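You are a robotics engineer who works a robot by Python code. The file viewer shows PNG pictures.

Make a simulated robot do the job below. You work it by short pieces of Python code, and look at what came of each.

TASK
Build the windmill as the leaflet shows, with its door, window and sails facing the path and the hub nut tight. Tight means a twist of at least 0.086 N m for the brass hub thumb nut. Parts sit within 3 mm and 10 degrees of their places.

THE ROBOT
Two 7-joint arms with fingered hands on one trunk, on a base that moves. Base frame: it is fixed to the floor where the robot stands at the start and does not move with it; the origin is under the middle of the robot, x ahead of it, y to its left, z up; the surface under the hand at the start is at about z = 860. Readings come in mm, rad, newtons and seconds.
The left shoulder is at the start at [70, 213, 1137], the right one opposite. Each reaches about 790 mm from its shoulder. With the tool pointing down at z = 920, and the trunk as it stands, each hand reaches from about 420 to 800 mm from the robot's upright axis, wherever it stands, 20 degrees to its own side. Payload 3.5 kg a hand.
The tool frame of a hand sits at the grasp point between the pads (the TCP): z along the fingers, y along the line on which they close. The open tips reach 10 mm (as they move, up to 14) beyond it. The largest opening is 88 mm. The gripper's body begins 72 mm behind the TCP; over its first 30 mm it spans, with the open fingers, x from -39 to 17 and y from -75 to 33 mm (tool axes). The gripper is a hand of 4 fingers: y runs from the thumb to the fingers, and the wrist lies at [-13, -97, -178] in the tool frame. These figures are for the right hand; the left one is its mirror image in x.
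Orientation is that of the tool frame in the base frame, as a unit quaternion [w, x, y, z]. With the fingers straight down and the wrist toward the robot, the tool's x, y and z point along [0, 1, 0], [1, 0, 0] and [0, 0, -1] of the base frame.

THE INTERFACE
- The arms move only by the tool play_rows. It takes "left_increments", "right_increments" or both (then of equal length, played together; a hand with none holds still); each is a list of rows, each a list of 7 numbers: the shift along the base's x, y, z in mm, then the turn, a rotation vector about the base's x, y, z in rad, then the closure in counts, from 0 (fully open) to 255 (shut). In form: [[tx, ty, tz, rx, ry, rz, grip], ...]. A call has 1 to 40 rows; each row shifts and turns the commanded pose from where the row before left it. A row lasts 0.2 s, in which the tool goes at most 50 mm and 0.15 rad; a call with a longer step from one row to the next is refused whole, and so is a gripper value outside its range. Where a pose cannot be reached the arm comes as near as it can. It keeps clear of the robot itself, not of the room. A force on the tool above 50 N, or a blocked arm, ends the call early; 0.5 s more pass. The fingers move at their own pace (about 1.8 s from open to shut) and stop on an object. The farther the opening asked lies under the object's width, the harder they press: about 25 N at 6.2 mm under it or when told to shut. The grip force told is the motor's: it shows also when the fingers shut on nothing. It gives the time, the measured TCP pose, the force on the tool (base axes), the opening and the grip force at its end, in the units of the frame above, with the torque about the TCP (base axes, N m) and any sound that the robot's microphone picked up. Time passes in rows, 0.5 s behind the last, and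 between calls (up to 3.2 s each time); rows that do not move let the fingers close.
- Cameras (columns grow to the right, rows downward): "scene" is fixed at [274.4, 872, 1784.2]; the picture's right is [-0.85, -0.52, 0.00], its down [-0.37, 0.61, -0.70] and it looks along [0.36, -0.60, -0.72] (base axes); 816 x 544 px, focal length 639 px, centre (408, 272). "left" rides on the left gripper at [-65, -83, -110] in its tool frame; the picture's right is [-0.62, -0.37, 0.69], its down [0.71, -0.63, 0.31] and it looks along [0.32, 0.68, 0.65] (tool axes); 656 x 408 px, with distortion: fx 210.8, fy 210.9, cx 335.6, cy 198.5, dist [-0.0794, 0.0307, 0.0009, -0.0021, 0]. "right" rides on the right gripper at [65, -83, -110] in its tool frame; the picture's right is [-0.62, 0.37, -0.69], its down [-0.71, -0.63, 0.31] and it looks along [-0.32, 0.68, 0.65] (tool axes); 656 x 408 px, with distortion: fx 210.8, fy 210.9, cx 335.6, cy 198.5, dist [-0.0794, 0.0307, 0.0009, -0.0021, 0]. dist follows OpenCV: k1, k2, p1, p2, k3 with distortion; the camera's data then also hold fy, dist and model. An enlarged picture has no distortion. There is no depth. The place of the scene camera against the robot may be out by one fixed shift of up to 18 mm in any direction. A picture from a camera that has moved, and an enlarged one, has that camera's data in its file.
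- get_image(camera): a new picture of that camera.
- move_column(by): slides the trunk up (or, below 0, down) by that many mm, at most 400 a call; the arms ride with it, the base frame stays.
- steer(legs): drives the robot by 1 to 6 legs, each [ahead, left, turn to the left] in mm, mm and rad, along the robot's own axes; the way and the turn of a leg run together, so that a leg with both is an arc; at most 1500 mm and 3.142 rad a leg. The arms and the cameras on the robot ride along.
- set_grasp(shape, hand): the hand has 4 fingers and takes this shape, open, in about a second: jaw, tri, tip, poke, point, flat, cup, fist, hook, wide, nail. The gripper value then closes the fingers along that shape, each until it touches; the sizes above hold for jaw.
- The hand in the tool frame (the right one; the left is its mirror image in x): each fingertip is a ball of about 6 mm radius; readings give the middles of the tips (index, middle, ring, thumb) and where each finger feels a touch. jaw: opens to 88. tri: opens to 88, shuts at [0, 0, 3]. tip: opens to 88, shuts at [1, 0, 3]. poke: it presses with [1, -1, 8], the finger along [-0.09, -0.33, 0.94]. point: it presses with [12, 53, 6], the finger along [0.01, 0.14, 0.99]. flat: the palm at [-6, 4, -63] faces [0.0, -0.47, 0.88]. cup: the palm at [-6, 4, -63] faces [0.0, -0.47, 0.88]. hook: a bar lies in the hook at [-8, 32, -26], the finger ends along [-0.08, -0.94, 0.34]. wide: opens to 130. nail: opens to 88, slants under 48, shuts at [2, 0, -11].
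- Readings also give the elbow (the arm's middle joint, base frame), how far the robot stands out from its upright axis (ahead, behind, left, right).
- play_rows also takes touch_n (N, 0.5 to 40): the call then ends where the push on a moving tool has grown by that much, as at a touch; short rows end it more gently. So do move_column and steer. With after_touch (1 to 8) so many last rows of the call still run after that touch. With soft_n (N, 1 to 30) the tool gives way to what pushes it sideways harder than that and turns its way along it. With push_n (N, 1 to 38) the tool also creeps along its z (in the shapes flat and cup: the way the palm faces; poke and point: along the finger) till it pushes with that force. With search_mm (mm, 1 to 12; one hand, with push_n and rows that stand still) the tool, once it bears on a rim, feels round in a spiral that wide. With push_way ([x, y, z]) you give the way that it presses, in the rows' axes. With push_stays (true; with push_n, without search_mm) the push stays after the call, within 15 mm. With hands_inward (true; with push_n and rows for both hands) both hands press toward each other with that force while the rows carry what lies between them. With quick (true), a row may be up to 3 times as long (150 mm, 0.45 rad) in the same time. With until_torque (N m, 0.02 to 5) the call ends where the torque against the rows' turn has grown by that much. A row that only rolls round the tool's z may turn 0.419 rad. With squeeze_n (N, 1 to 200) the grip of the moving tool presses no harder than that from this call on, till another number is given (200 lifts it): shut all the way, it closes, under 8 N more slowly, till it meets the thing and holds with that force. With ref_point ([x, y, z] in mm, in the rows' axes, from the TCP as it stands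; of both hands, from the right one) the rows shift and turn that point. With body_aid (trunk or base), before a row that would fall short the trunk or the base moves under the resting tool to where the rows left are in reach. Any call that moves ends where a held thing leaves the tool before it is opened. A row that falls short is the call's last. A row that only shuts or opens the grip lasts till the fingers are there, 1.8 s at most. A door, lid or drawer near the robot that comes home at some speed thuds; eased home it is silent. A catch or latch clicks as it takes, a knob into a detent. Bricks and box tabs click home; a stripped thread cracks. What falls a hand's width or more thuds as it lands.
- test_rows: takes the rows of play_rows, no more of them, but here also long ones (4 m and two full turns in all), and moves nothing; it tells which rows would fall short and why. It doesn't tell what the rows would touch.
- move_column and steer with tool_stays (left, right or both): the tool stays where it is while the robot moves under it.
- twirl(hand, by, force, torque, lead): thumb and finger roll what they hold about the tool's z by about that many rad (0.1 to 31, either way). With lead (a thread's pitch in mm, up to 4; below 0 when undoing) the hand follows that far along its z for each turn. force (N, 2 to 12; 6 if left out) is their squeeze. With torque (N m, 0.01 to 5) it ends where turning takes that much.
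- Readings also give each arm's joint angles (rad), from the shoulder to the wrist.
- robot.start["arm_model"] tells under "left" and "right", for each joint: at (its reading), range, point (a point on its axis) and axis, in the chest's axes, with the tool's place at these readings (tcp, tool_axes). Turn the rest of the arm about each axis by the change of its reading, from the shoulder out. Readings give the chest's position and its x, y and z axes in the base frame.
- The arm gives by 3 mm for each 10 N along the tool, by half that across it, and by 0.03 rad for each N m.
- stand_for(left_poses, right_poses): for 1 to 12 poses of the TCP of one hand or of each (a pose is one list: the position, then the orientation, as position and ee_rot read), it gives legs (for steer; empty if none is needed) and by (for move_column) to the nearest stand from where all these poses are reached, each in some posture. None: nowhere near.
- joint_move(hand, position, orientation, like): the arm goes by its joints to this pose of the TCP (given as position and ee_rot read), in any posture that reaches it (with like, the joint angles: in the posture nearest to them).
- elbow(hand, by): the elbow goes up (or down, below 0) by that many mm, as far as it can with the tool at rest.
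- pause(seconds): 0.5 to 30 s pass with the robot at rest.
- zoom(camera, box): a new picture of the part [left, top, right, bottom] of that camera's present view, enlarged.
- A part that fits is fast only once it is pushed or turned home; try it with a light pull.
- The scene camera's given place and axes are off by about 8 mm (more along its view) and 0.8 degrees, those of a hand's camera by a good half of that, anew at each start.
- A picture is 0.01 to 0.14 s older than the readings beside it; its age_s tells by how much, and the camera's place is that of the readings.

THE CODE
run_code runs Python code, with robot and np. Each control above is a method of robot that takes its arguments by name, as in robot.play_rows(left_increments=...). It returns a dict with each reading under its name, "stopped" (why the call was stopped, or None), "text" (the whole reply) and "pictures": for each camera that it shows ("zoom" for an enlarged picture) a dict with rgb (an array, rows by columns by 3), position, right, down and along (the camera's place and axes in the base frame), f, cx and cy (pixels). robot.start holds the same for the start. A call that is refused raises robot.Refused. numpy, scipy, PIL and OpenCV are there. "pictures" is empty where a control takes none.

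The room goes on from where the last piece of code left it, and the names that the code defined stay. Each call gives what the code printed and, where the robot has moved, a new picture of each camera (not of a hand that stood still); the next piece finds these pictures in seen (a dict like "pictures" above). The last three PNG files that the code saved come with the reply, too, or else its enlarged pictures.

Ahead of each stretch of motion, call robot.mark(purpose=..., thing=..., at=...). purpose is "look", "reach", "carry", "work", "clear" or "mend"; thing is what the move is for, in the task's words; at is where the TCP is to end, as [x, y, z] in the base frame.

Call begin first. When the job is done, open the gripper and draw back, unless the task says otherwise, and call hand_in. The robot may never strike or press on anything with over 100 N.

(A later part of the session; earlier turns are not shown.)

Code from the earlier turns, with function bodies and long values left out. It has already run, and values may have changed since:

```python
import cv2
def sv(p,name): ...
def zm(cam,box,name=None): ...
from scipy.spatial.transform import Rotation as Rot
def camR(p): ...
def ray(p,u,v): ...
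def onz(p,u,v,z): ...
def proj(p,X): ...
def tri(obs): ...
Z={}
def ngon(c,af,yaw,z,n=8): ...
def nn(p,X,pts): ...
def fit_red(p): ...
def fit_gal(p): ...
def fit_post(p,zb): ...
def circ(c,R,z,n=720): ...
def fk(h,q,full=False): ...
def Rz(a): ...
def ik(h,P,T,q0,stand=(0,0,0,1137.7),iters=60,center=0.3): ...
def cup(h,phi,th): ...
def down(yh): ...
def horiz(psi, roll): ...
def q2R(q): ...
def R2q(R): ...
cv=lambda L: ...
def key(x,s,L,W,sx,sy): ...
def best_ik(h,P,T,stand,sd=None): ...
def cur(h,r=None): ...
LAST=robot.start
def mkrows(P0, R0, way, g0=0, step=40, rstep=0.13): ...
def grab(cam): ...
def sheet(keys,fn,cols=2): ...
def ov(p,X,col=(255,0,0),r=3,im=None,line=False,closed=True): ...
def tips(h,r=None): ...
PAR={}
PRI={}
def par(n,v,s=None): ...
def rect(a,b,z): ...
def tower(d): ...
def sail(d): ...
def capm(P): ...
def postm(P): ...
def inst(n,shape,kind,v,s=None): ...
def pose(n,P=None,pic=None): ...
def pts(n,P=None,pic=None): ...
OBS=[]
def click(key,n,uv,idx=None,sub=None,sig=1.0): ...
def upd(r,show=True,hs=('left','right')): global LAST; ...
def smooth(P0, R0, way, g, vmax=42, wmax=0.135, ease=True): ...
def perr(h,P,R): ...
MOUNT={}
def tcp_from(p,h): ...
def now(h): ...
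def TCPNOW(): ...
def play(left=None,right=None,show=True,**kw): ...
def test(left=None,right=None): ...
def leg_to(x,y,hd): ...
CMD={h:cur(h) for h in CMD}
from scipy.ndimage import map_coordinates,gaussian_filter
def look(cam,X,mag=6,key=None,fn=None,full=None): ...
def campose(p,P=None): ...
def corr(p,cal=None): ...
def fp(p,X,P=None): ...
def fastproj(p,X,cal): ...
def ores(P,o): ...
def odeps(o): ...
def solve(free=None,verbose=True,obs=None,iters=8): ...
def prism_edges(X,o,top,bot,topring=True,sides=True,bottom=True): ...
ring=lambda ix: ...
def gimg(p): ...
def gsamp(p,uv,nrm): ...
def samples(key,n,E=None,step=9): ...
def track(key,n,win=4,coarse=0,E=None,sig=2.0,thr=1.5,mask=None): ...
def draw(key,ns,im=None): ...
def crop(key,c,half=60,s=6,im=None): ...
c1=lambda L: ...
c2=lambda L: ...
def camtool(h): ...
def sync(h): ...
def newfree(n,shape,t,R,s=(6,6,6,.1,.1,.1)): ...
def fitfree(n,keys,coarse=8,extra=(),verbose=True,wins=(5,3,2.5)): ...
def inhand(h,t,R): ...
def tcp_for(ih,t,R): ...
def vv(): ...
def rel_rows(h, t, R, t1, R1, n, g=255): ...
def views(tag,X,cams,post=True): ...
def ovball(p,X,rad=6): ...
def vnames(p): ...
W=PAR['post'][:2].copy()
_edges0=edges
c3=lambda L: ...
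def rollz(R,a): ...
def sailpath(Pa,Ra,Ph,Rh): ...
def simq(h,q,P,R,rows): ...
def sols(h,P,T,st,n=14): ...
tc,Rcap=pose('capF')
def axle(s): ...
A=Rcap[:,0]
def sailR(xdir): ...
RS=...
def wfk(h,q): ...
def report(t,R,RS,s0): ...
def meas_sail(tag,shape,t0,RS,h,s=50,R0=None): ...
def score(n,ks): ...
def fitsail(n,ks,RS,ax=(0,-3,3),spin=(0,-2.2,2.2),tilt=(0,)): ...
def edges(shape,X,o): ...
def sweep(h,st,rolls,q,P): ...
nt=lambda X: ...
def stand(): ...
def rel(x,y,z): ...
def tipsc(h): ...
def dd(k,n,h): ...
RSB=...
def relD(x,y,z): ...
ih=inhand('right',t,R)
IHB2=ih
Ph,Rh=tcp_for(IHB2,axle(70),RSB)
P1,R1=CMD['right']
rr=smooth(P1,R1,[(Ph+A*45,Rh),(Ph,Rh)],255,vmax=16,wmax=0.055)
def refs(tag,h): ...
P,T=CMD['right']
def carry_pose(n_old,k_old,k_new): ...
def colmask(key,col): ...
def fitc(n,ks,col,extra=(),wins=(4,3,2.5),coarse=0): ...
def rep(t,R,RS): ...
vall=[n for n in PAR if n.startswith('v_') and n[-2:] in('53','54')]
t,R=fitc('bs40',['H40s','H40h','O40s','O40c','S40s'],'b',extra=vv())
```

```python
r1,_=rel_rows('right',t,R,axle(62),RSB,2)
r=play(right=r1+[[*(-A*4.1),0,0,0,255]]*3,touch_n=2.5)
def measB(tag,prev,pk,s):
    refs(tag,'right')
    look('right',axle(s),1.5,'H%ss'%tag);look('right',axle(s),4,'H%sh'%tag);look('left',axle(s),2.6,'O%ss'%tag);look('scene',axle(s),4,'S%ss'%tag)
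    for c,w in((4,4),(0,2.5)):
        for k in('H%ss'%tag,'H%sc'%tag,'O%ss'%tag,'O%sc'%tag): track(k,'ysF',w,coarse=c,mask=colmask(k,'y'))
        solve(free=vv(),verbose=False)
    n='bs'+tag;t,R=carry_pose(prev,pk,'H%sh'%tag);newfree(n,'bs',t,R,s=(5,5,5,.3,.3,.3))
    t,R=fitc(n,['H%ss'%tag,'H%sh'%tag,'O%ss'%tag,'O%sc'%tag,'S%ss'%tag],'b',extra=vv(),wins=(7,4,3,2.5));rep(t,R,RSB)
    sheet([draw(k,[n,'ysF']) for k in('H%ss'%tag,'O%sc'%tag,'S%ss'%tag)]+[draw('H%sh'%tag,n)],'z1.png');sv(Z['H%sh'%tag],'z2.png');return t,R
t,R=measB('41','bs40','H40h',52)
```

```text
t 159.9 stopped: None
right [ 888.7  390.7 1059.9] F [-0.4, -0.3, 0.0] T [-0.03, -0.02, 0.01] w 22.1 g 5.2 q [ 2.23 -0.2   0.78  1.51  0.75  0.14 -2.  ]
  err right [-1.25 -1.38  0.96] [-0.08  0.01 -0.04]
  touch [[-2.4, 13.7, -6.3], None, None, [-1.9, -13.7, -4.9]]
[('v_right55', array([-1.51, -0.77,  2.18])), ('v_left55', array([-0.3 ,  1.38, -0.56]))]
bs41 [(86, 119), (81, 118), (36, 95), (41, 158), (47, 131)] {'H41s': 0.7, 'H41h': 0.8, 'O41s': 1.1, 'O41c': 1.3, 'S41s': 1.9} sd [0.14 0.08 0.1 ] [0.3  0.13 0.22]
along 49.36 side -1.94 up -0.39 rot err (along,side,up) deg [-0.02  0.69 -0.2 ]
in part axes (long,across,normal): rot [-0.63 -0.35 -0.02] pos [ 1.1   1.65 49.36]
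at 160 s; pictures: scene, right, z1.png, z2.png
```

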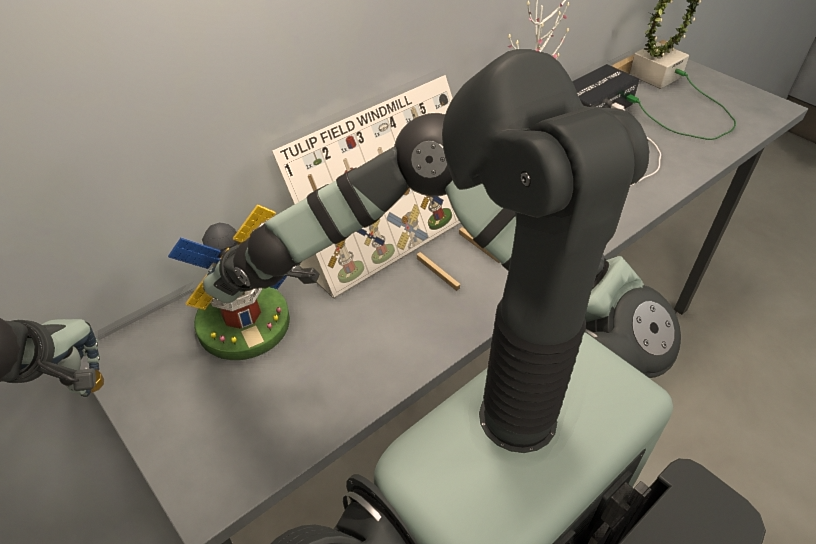

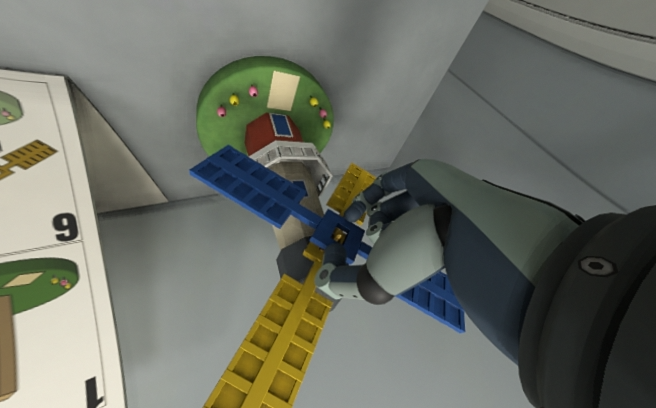

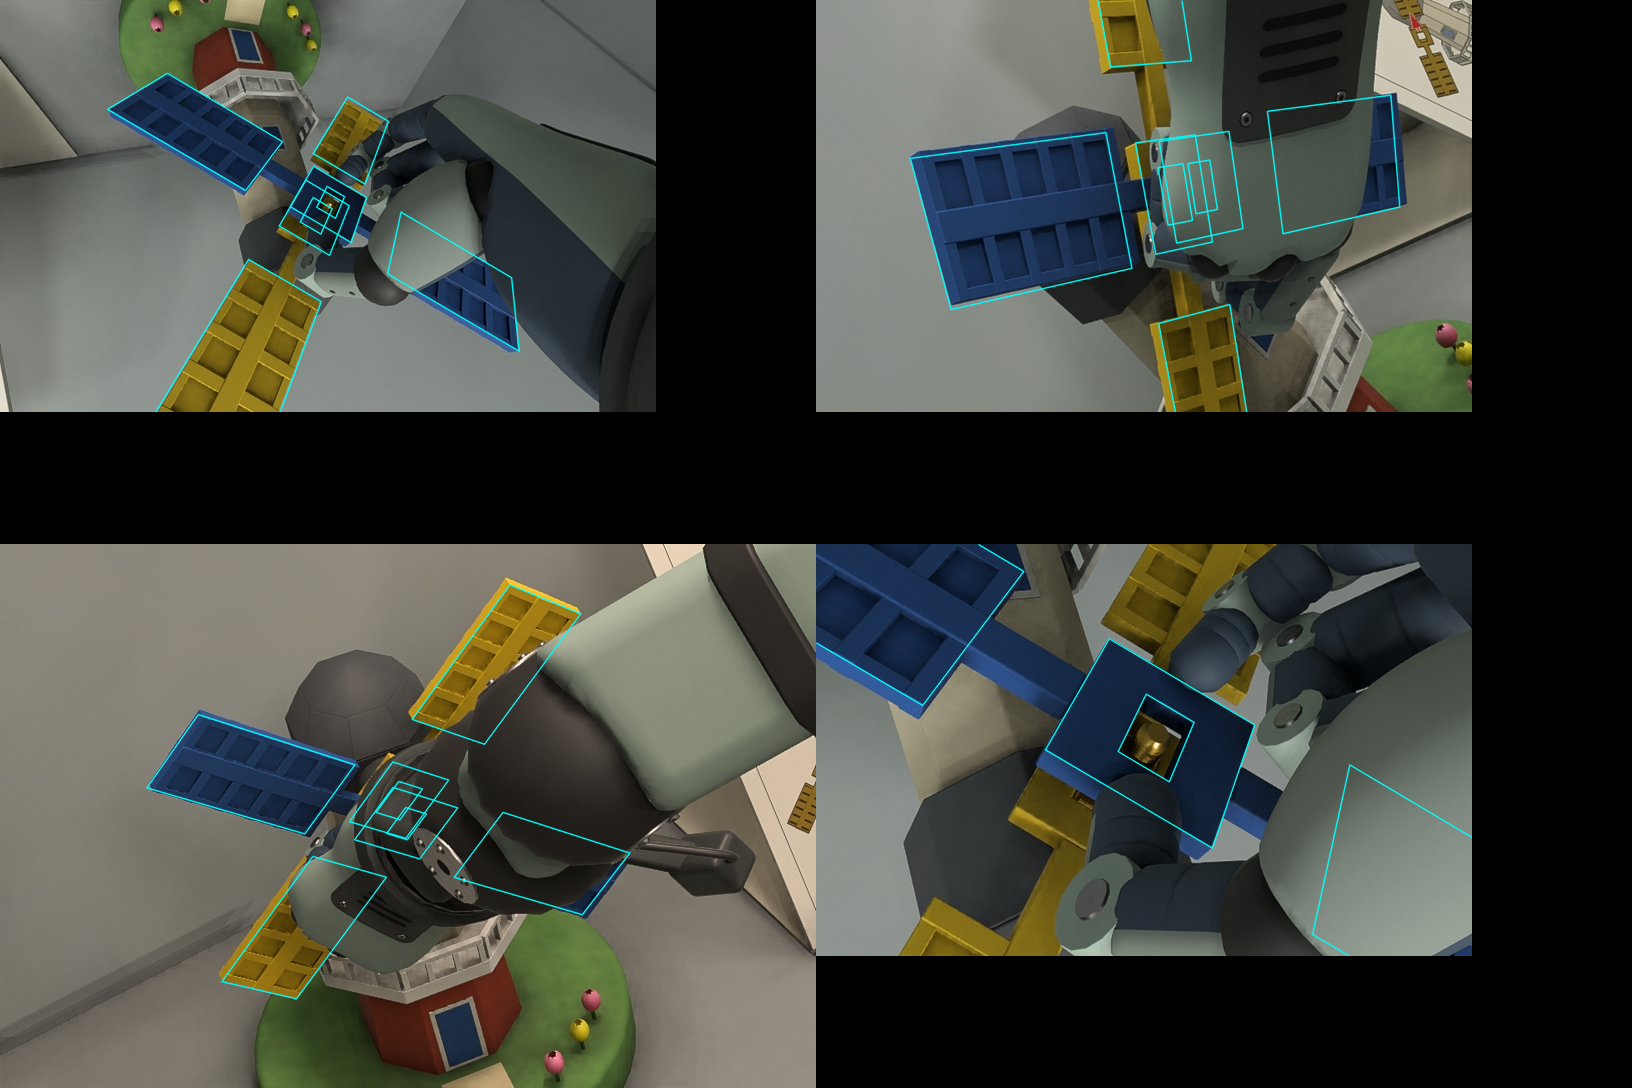

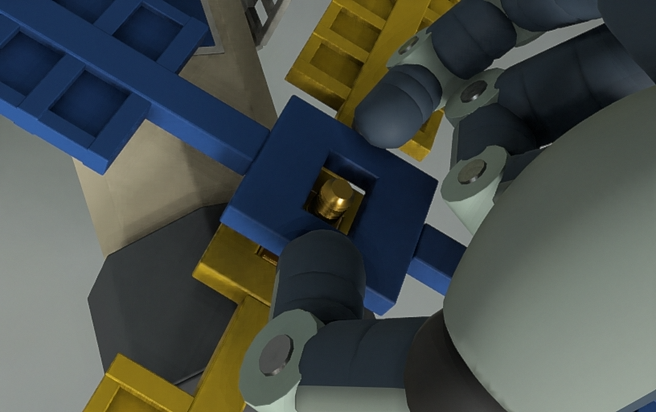

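```python
print([(n,np.round(PAR[n],2)) for n in vv()])
sv(Z['H41h'],'z2.png')
sheet([draw(k,['bs41','ysF']) for k in('H41s','O41c','S41s')]+[draw('H41h',['bs41','capF'])],'z1.png')
```

```text
[('v_right55', array([-1.27, -1.88,  1.54, -0.  , -0.  , -0.  ])), ('v_left55', array([-0.23,  2.33, -0.49, -0.  , -0.  , -0.  ]))]
at 160 s; pictures: z2.png, z1.png
```

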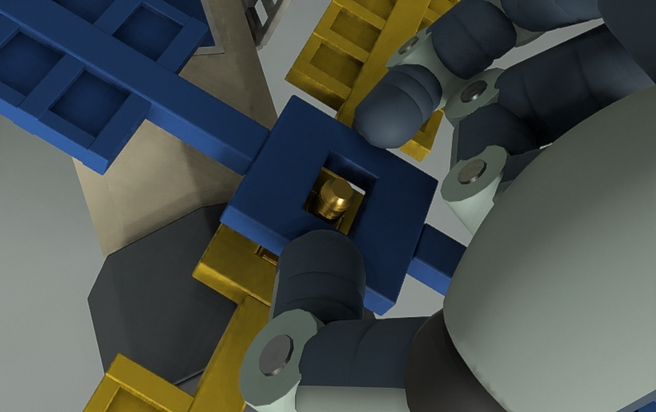

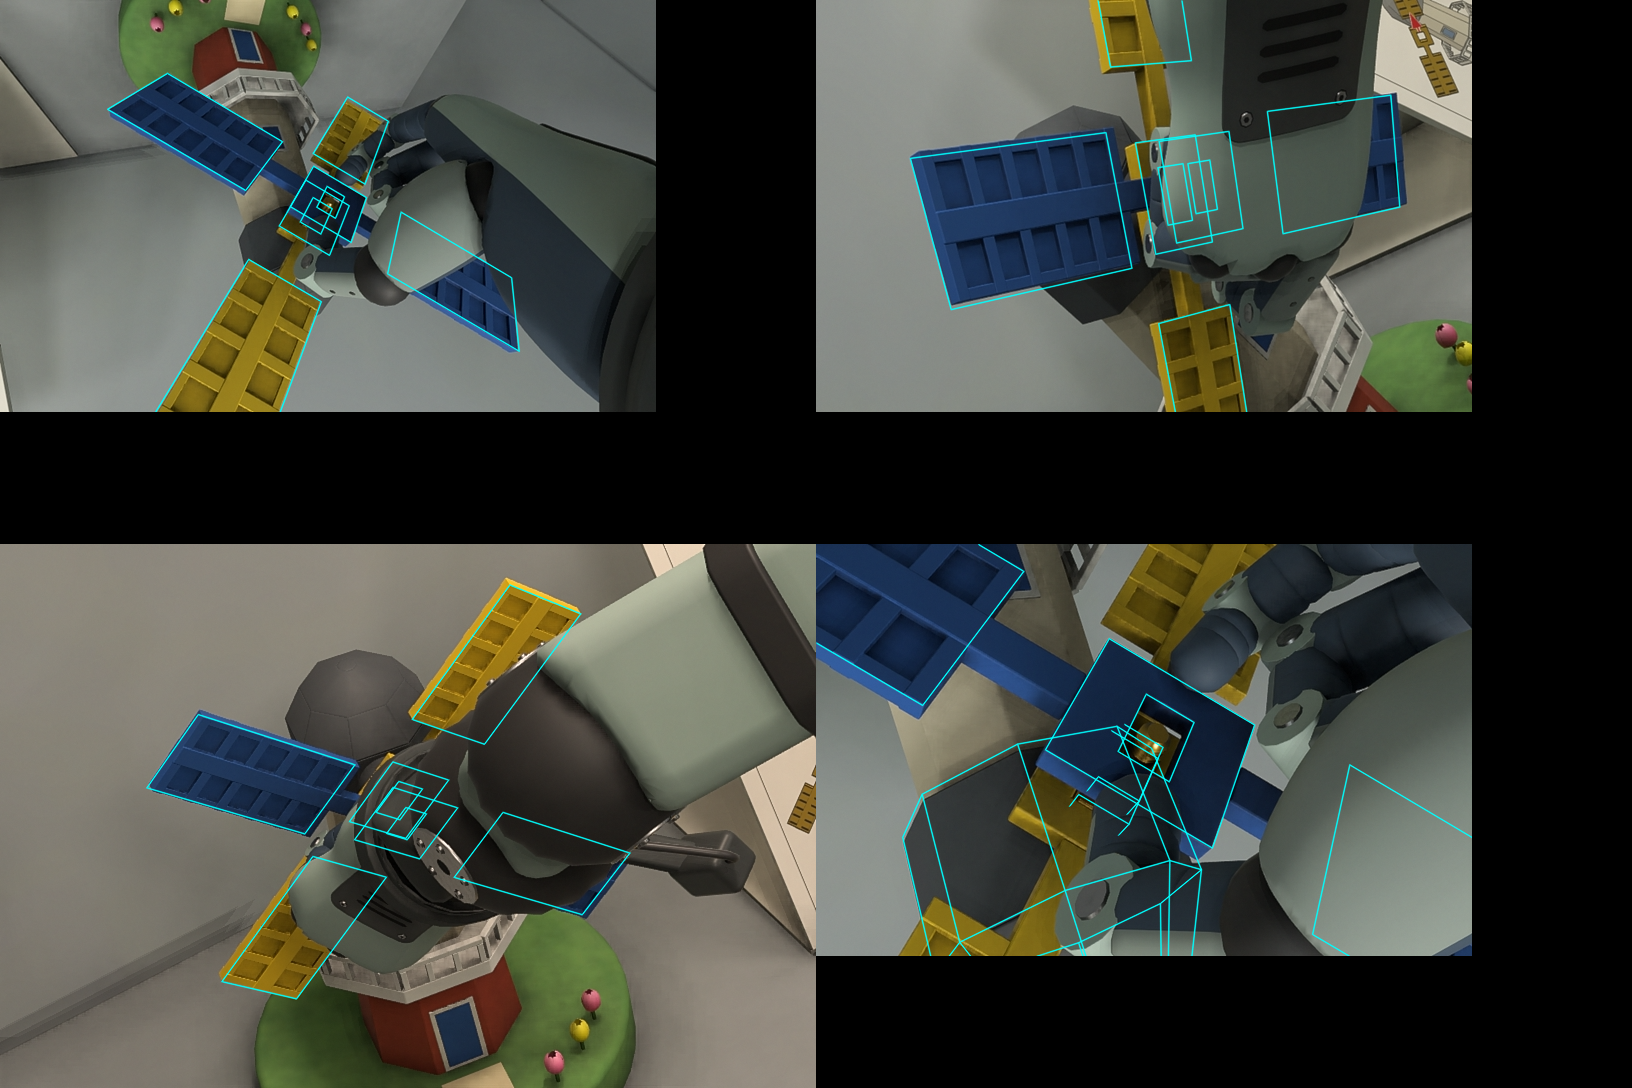

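```python
z=look('right',axle(55),9,'H41z')
print(z['rgb'].shape,z['f'])
X=pts('capF');print(X[25],axle(60.3),fp(z,X[25:26]))
Xb=pts('bs41');t,R=pose('bs41');print(np.round((Xb-t)@R,1))
im=ov(z,np.array([axle(60.3),axle(47.1)]),r=2)
ring3=lambda s,r:np.array([axle(s)+r*(np.cos(a)*Rcap[:,1]+np.sin(a)*Rcap[:,2]) for a in np.linspace(0,2*np.pi,24)])
im=ov(z,ring3(60.3,2.4),im=im,line=True);im=ov(z,ring3(47.1,3),im=im,line=True,col=(0,255,0))
im=draw('H41z','bs41',im)
sheet([cv2.resize(np.array(z['rgb'],np.uint8),None,fx=1.24,fy=1.24),cv2.resize(im,None,fx=1.24,fy=1.24)],'z1.png')
print(campose(z)[0], (campose(z)[0]-axle(55))@R)
```

```text
(412, 656, 3) 1884.3
[ 879.81  392.87 1062.39] [ 879.84  392.86 1062.39] [[355.36 170.14]]
[[  15.8   13.9    5.8]
 [ -15.8   13.9    5.8]
 [ -15.8  -13.9    5.8]
 [  15.8  -13.9    5.8]
 [   5.     6.9    5.8]
 [  -5.     6.9    5.8]
 [  -5.    -6.9    5.8]
 [   5.    -6.9    5.8]
 [ 104.9   18.     5.3]
 [-104.9   18.     5.3]
 [-104.9  -18.     5.3]
 [ 104.9  -18.     5.3]
 [  36.2   18.     5.3]
 [ -36.2   18.     5.3]
 [ -36.2  -18.     5.3]
 [  36.2  -18.     5.3]
 [  15.8   13.9   -0. ]
 [ -15.8   13.9   -0. ]
 [ -15.8  -13.9    0. ]
 [  15.8  -13.9    0. ]]
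[ 747.98  383.72 1110.12] [-17.24 -86.41 114.82]
at 160 s; pictures: z1.png
```

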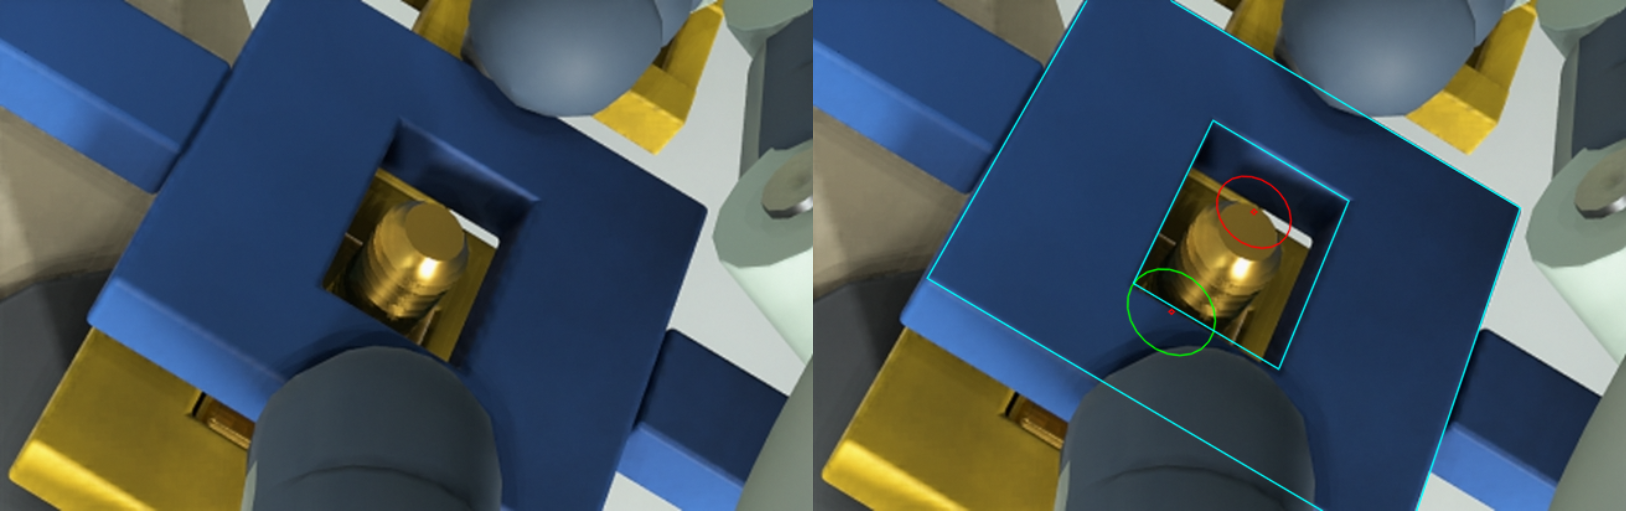

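```python
z=Z['H41z'];o,d=ray(corr(z),435/1.24,229/1.24)
t,R=pose('bs41');ol=(o-t)@R;dl=d@R
for hgt in(10,11,12,13): print(hgt,ol+dl*(hgt-ol[2])/dl[2])
print([(o[0],o[1],len(o[2]) if len(o)>5 else o[2]) for o in OBS if '41' in o[0]])
sheet([draw('H41c',['capF','ysF']),draw('O41c',['capF','ysF']),draw('H41p',['post','redF']),draw('O41p',['post','redF'])],'z2.png')
```

```text
10 [-0.74 -2.39 10.  ]
11 [-0.9  -3.17 11.  ]
12 [-1.06 -3.94 12.  ]
13 [-1.21 -4.72 13.  ]
[('H41c', 'capF', 74), ('O41c', 'capF', 56), ('H41p', 'post', 10), ('H41p', 'redF', 49), ('O41p', 'post', 14), ('O41p', 'redF', 57), ('H41s', 'ysF', 44), ('H41c', 'ysF', 27), ('O41s', 'ysF', 45), ('O41c', 'ysF', 28), ('H41s', 'bs41', 86), ('H41h', 'bs41', 81), ('O41s', 'bs41', 36), ('O41c', 'bs41', 41), ('S41s', 'bs41', 47)]
at 160 s; pictures: z2.png
```

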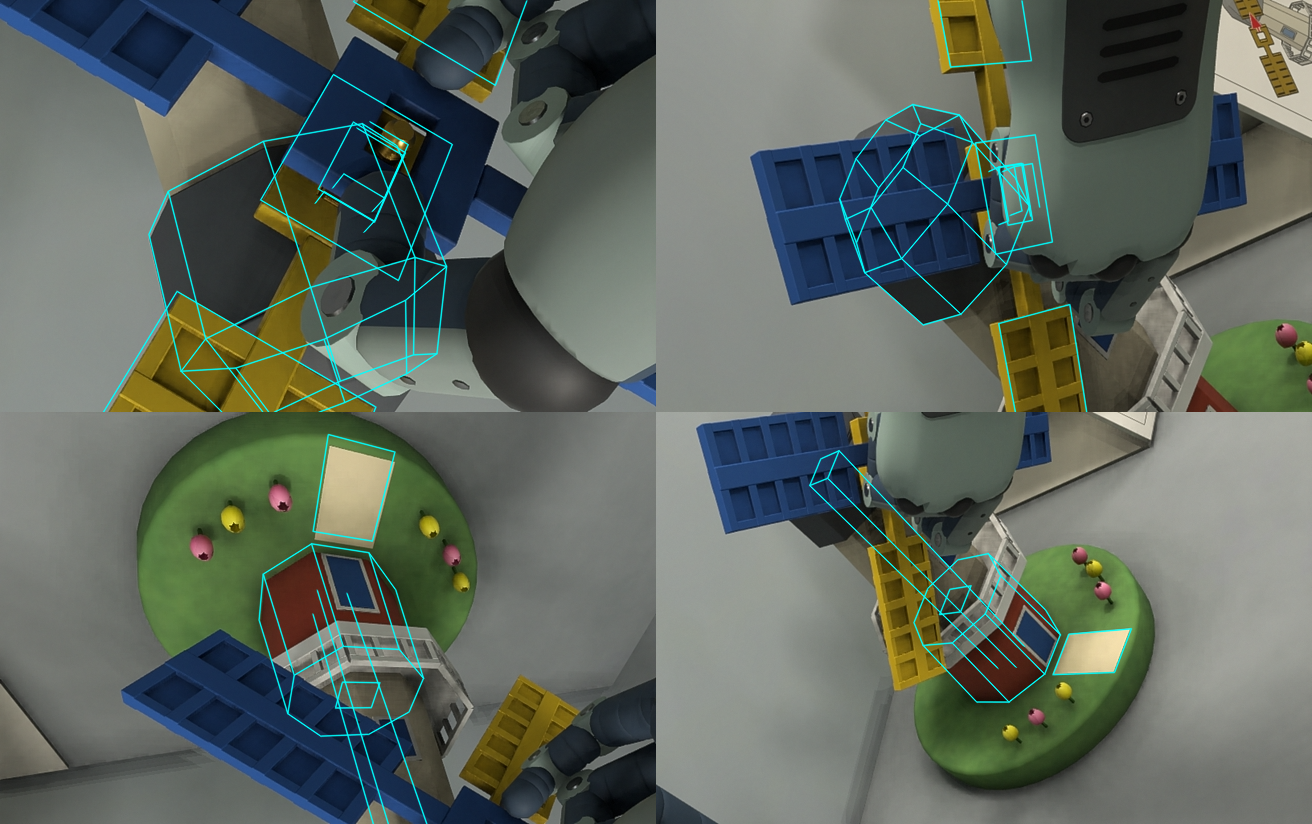

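```python
print(PRI['v_right55'],PRI['v_left55'])
OBS[:]=[o for o in OBS if not(o[0].startswith(('H41','O41','S41')))]
click('H41z','capF',[[435/1.24,229/1.24]],idx=[25],sig=1.0)
print(fp(Z['H41p'],pts('post')[8:12]))
PAR['v_right55']=np.zeros(6);PAR['v_left55']=np.zeros(6)
print(fp(Z['H41p'],pts('post')[8:12]), fp(Z['H41z'],pts('capF')[25:26]))
sheet([draw('H41c',['capF','ysF']),draw('O41c',['capF','ysF']),draw('H41p',['post','redF']),draw('O41p',['post','redF']),draw('H41s',['ysF','capF','utF']),draw('S41s',['ysF','capF','utF','redF'])],'z2.png')
```

```text
(array([0., 0., 0., 0., 0., 0.]), array([0.8, 0.8, 0.8, 0. , 0. , 0. ])) (array([0., 0., 0., 0., 0., 0.]), array([0.8, 0.8, 0.8, 0. , 0. , 0. ]))
[[327.82  21.99]
 [312.62 118.91]
 [371.94 128.55]
 [394.41  39.5 ]]
[[324.96  23.44]
 [310.19 119.54]
 [369.15 129.15]
 [391.06  40.79]] [[336.11 150.89]]
at 160 s; pictures: z2.png
```

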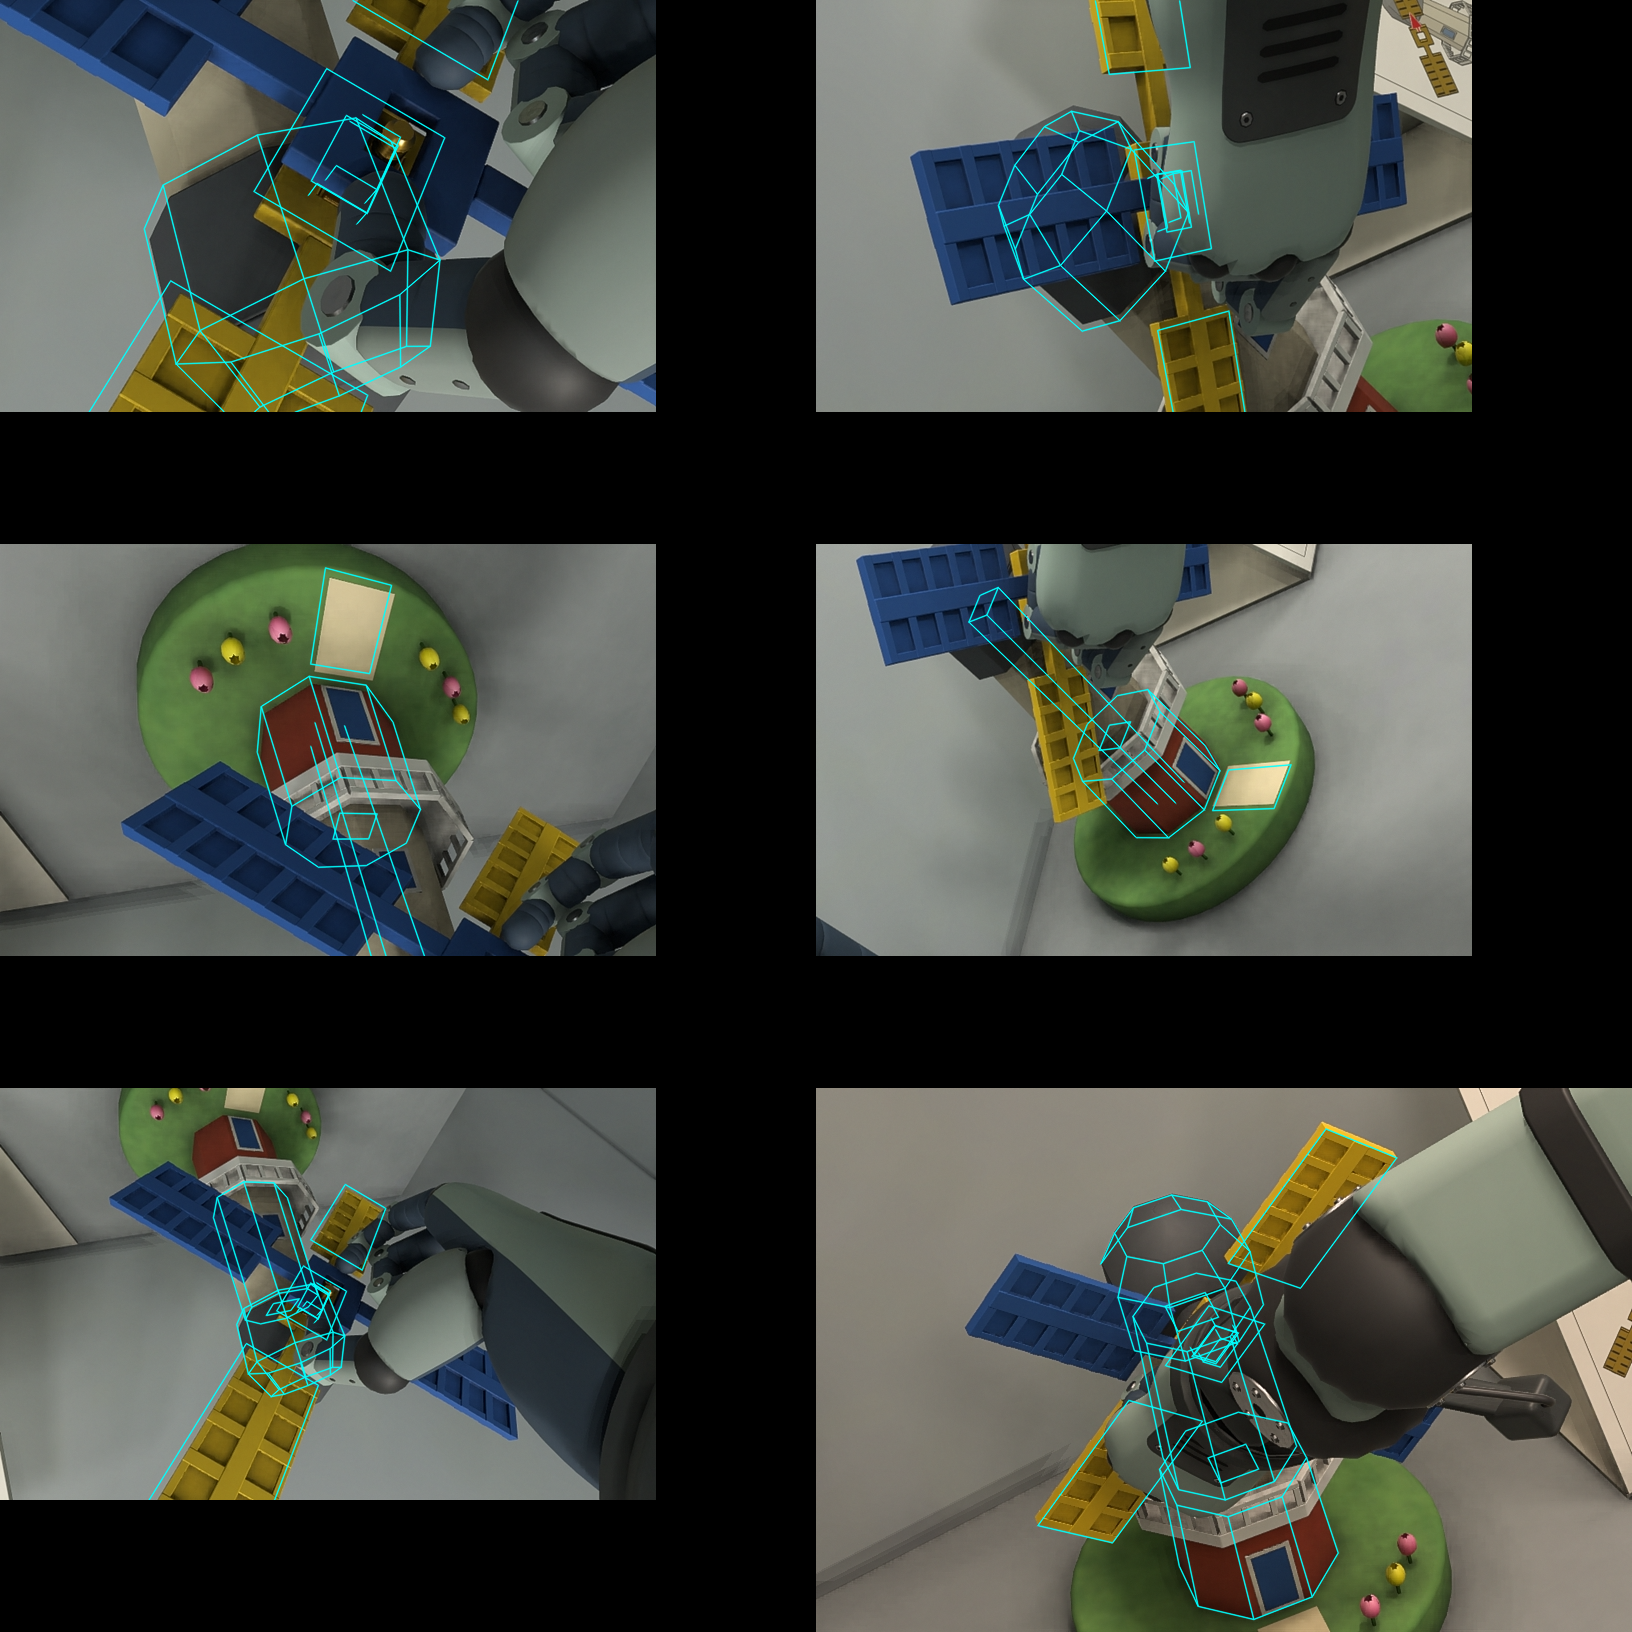

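```python
print(repr(PRI['v_right55'][1]))
for n in vv(): PRI[n]=(np.zeros(6),np.array([2,2,2,.006,.006,.006]))
click('H41p','post',[[328.5,34],[314.5,126],[374,136],[394.5,50]],idx=[8,9,10,11],sig=1.5)
solve(free=vv(),verbose=True)
tag='41'
for c,w in((4,4),(0,3),(0,2.5)):
    for k in('H41c','O41c'): track(k,'capF',w,coarse=c,E=_edges0('cap',pts('capF'),campose(Z[k])[0]))
    for k in('H41p','O41p'): track(k,'post',w,coarse=c,E=ring([8,9,10,11]));track(k,'redF',w,coarse=c)
    for k in('H41s','H41c','O41s','O41c'): track(k,'ysF',w,coarse=c,mask=colmask(k,'y'))
    solve(free=vv(),verbose=False)
solve(free=vv(),verbose=True)
print([np.degrees(PAR[n][3:]) for n in vv()])
sheet([draw('H41c',['capF','ysF']),draw('O41c',['capF','ysF']),draw('H41p',['post','redF']),draw('O41p',['post','redF']),draw('H41s',['ysF','capF','utF'])],'z2.png')
```

```text
array([0.8, 0.8, 0.8, 0. , 0. , 0. ])
{'H41z:capF': 0.0, 'H41p:post': 1.0}
v_right55 [-0.69 -2.2  -0.93  0.   -0.   -0.  ] +- [0.7  0.8  0.99 0.   0.   0.  ]
{'H41z:capF': 1.2, 'H41p:post': 0.4, 'H41c:capF': 0.9, 'O41c:capF': 0.9, 'H41p:redF': 0.7, 'O41p:post': 0.4, 'O41p:redF': 0.5, 'H41s:ysF': 0.7, 'H41c:ysF': 0.8, 'O41s:ysF': 0.7, 'O41c:ysF': 0.7}
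v_right55 [-1.76 -2.41 -1.86  0.    0.   -0.  ] +- [0.25 0.23 0.2  0.   0.   0.  ]
v_left55 [-0.44  2.31 -1.88 -0.    0.   -0.  ] +- [0.91 1.06 0.65 0.   0.   0.  ]
[array([ 0.12,  0.24, -0.2 ]), array([-0.13,  0.04, -0.08])]
at 160 s; pictures: z2.png
```

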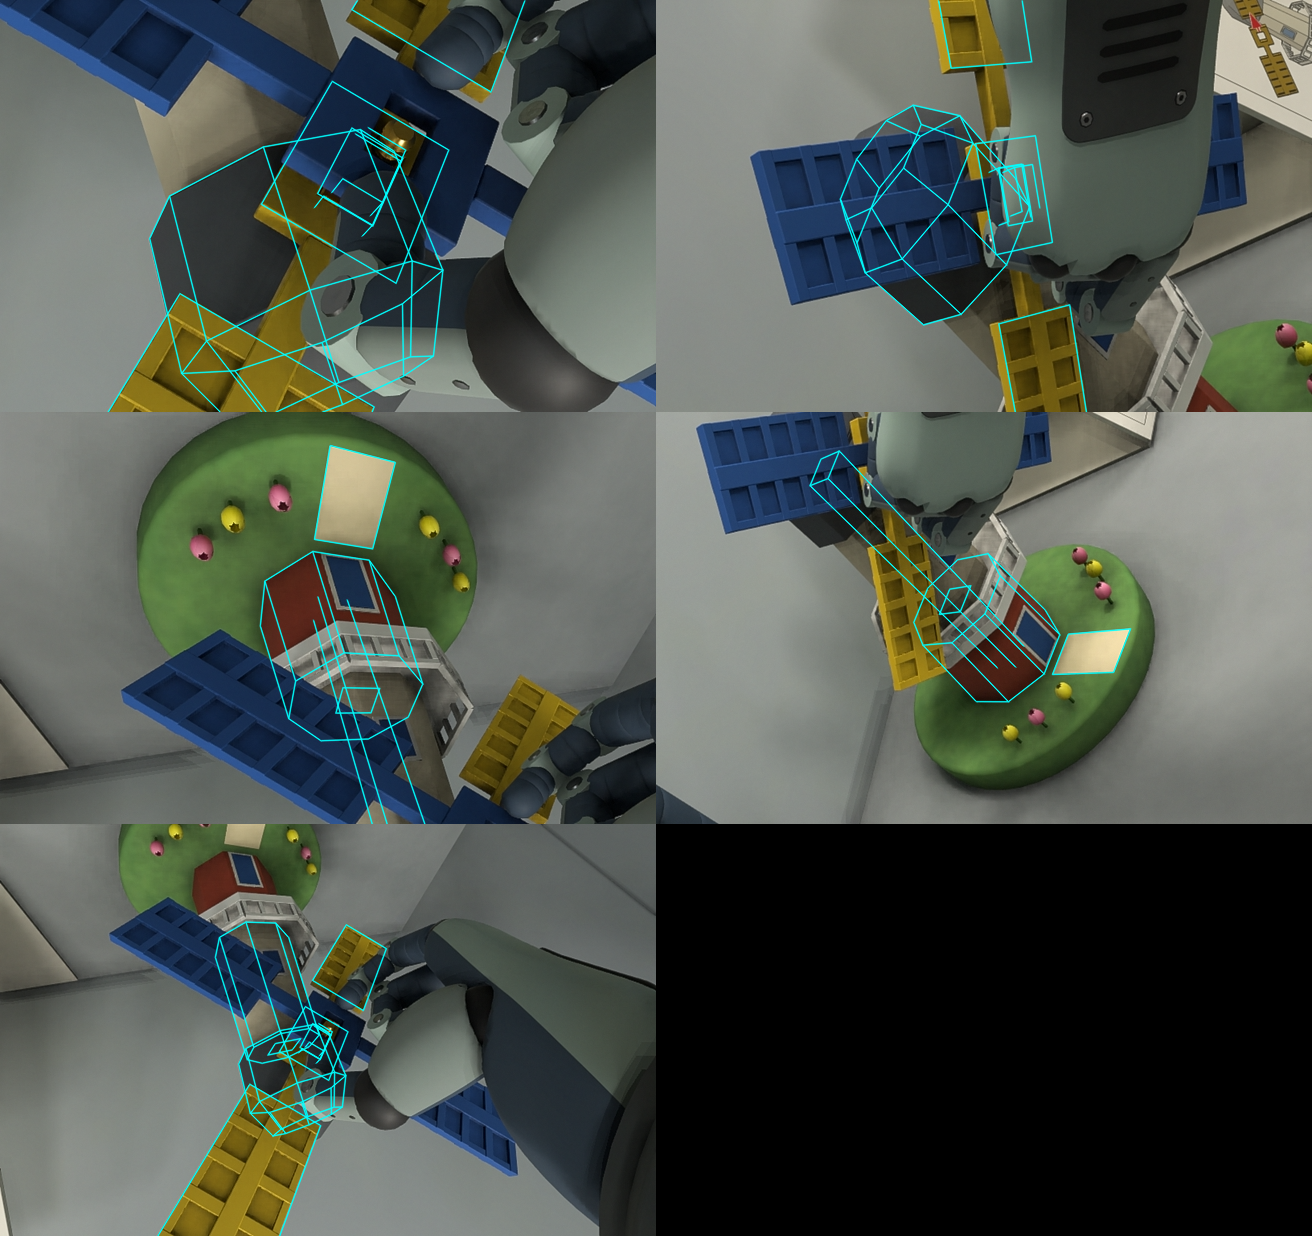

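```python
t,R=carry_pose('bs40','H40h','H41h');newfree('bs41','bs',t,R,s=(5,5,5,.3,.3,.3))
t,R=fitc('bs41',['H41s','H41h'],'b',wins=(6,4,3,2.5));rep(t,R,RSB)
t,R=fitc('bs41',['H41s','H41h','O41s','O41c','S41s'],'b',extra=vv(),wins=(4,3,2.5));rep(t,R,RSB)
z=Z['H41z'];o,d=ray(corr(z),435/1.24,229/1.24);ol=(o-t)@R;dl=d@R;hgt=60.3-(t-axle(0))@A;print('stud in sail frame',ol+dl*(hgt-ol[2])/dl[2])
sheet([draw(k,['bs41','ysF']) for k in('H41s','O41c','S41s')]+[draw('H41h',['bs41'])],'z1.png')
```

```text
bs41 [(86, 118), (84, 118)] {'H41s': 0.4, 'H41h': 0.8} sd [0.29 0.06 0.14] [0.38 0.28 0.26]
along 52.26 side -0.93 up -0.17 rot err (along,side,up) deg [-0.12  0.38  0.24]
in part axes (long,across,normal): rot [-0.1  -0.43 -0.12] pos [ 0.54  0.78 52.26]
bs41 [(86, 119), (83, 118), (44, 94), (70, 158), (52, 132)] {'H41s': 0.4, 'H41h': 0.8, 'O41s': 0.4, 'O41c': 0.7, 'S41s': 0.4} sd [0.13 0.07 0.09] [0.3  0.12 0.21]
along 52.32 side -0.93 up -0.24 rot err (along,side,up) deg [-0.21  0.26  0.46]
in part axes (long,across,normal): rot [ 0.15 -0.51 -0.21] pos [ 0.49  0.83 52.32]
stud in sail frame [-0.35 -0.8   7.98]
at 160 s; pictures: z1.png
```

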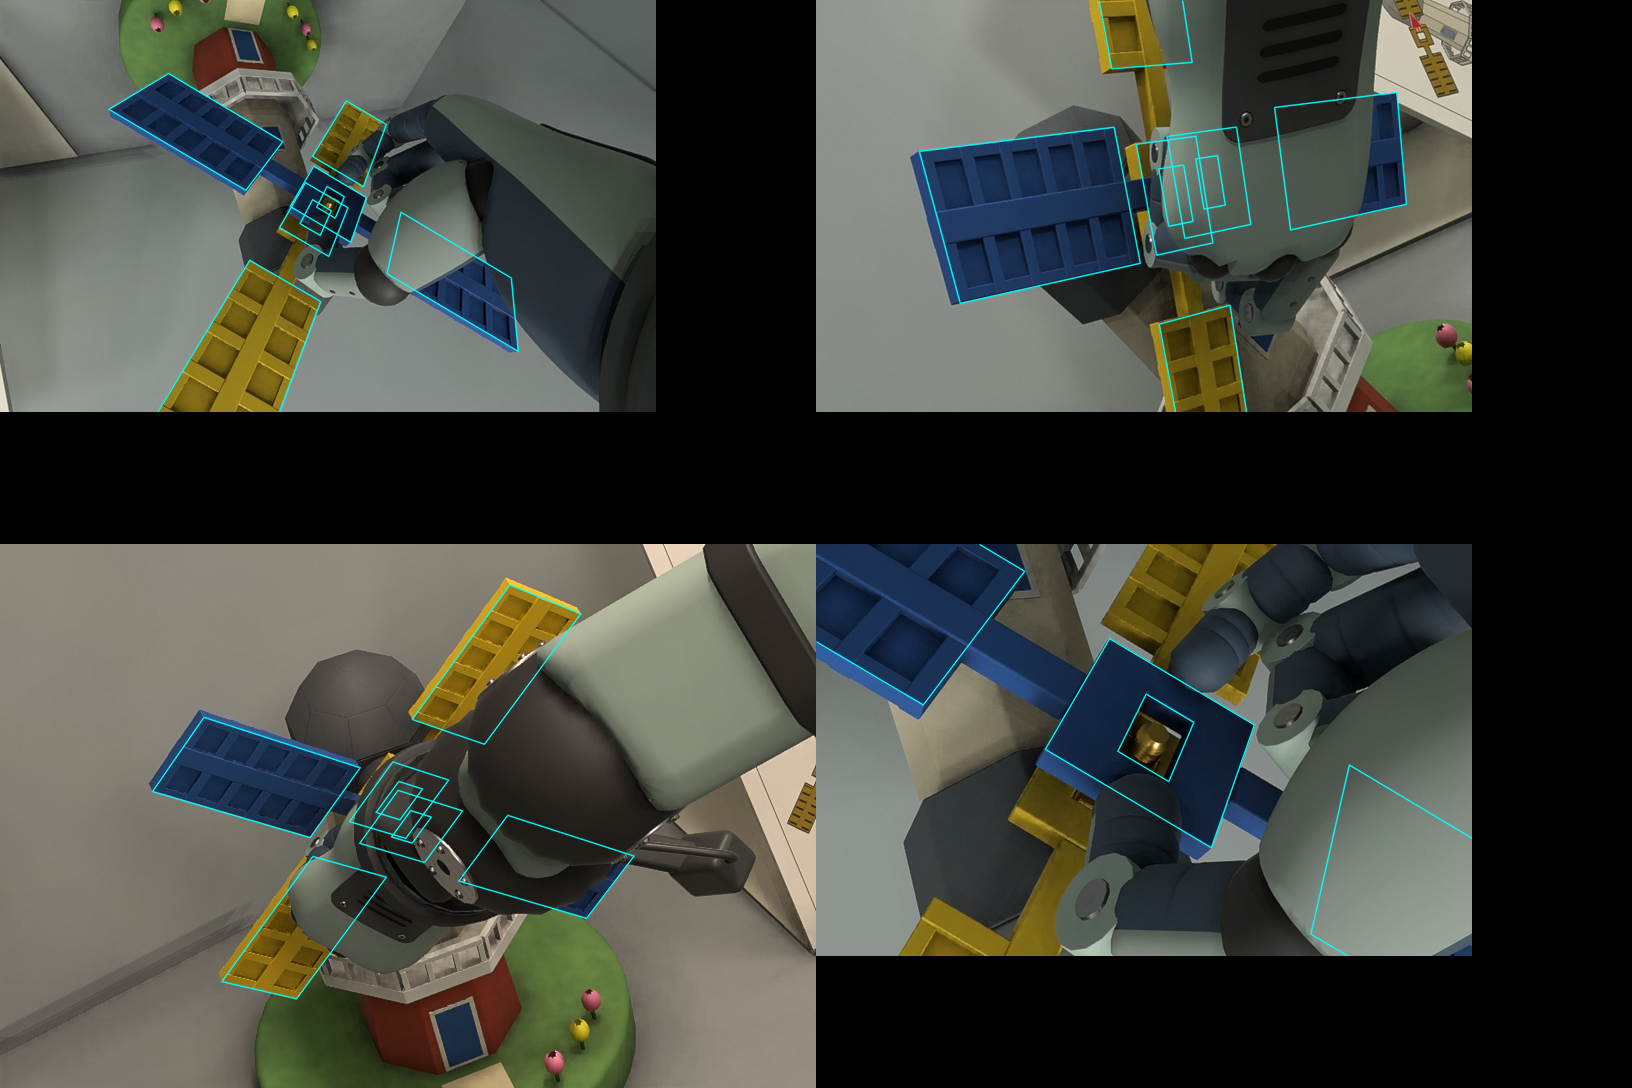

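```python
rows,dR=rel_rows('right',t,R,axle(49),RSB,2)
rows=rows+[[*(-A*1.2),0,0,0,255] for i in range(7)]
P_end=CMD['right'][0]+np.sum([r[:3] for r in rows],0)
robot.mark(purpose='carry',thing='blue sail',at=list(map(float,P_end)))
print(np.round(rows,3));p0=cur('right')[0]
r=play(right=rows,touch_n=2)
print('moved along',(cur('right')[0]-p0)@A)
```

```text
[[  1.21  -1.22   0.13  -0.     0.    -0.   255.  ]
 [  1.21  -1.22   0.13  -0.     0.    -0.   255.  ]
 [  1.05  -0.59   0.     0.     0.     0.   255.  ]
 [  1.05  -0.59   0.     0.     0.     0.   255.  ]
 [  1.05  -0.59   0.     0.     0.     0.   255.  ]
 [  1.05  -0.59   0.     0.     0.     0.   255.  ]
 [  1.05  -0.59   0.     0.     0.     0.   255.  ]
 [  1.05  -0.59   0.     0.     0.     0.   255.  ]
 [  1.05  -0.59   0.     0.     0.     0.   255.  ]]
t 162.0 stopped: None
right [ 895.9  384.3 1060.2] F [0.4, -0.5, -0.2] T [-0.01, -0.02, -0.03] w 22.1 g 4.7 q [ 2.21 -0.2   0.76  1.46  0.74  0.11 -2.03]
  err right [ 1.3  -1.54  0.93] [ 0.1   0.01 -0.08]
  touch [[-1.7, 14.9, -6.6], None, None, [-2.2, -13.4, -4.7]]
moved along -9.413884634652701
at 162 s; pictures: scene, right
```

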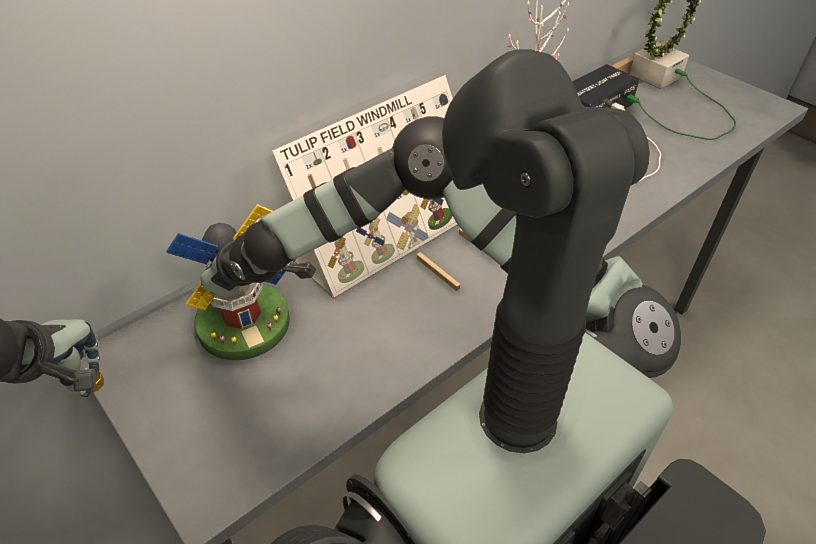

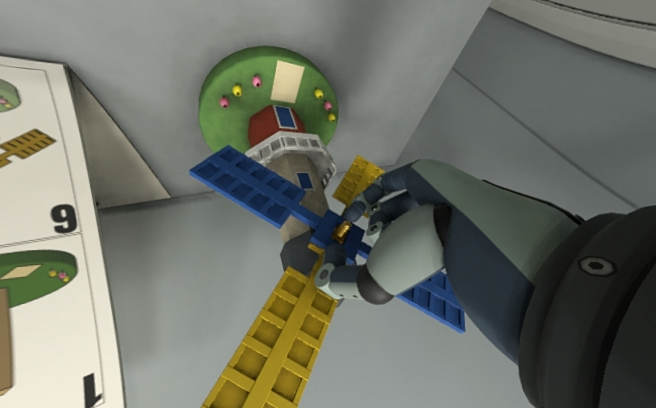

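```python
def refs2(tag,h,extra=()):
    o='right' if h=='left' else 'left'
    look(h,[*W,905],2.5,'H%sp'%tag);look(o,[*W,930],3.5,'O%sp'%tag);look(h,axle(25),4,'H%sc'%tag);look(o,axle(25),5,'O%sc'%tag)
    for k in('H%sp'%tag,'O%sp'%tag): campose(Z[k])
    for n in vv(): PRI[n]=(np.zeros(6),np.array([2,2,2,.005,.005,.005]))
    for k in('H%sp'%tag,'O%sp'%tag):
        try: track(k,'post',3,coarse=15,E=ring([8,9,10,11]))
        except Exception as e: print(k,e)
    solve(free=vv(),verbose=False)
    for c,w in((8,4),(0,3),(0,2.5)):
        for k in('H%sc'%tag,'O%sc'%tag):
            try: track(k,'capF',w,coarse=c,E=_edges0('cap',pts('capF'),campose(Z[k])[0]))
            except Exception as e: print(k,e)
            try: track(k,'ysF',w,coarse=c,mask=colmask(k,'y'))
            except Exception as e: print(k,e)
        for k in('H%sp'%tag,'O%sp'%tag):
            try: track(k,'post',w,coarse=c/2,E=ring([8,9,10,11]));track(k,'redF',w,coarse=c/2)
            except Exception as e: print(k,e)
        solve(free=vv(),verbose=False)
    solve(free=vv())
    sheet([draw('H%sc'%tag,['capF','ysF']),draw('O%sc'%tag,['capF','ysF']),draw('H%sp'%tag,['post','redF']),draw('O%sp'%tag,['post','redF'])],'z3.png')
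refs=refs2
t,R=measB('42','bs41','H41h',44)
```

```text
{'H42c:capF': 1.1, 'H42c:ysF': 0.7, 'O42c:capF': 1.0, 'O42c:ysF': 2.3, 'H42p:post': 0.4, 'H42p:redF': 0.6, 'O42p:post': 0.2, 'O42p:redF': 0.6}
v_right56 [-2.92 -1.53 -0.36  0.01  0.    0.  ] +- [0.34 0.32 0.26 0.   0.   0.  ]
v_left56 [ 0.6   1.77 -1.21 -0.   -0.   -0.  ] +- [1.1  1.12 0.74 0.   0.   0.  ]
bs42 [(83, 119), (73, 119), (44, 93), (69, 159), (45, 131)] {'H42s': 0.4, 'H42h': 0.7, 'O42s': 0.4, 'O42c': 0.7, 'S42s': 0.8} sd [0.14 0.08 0.09] [0.31 0.14 0.22]
along 40.45 side -0.5 up 0.09 rot err (along,side,up) deg [ 0.43 -0.16 -0.39]
in part axes (long,across,normal): rot [-0.16  0.38  0.43] pos [ 0.42  0.29 40.45]
at 162 s; pictures: z3.png, z1.png, z2.png
```

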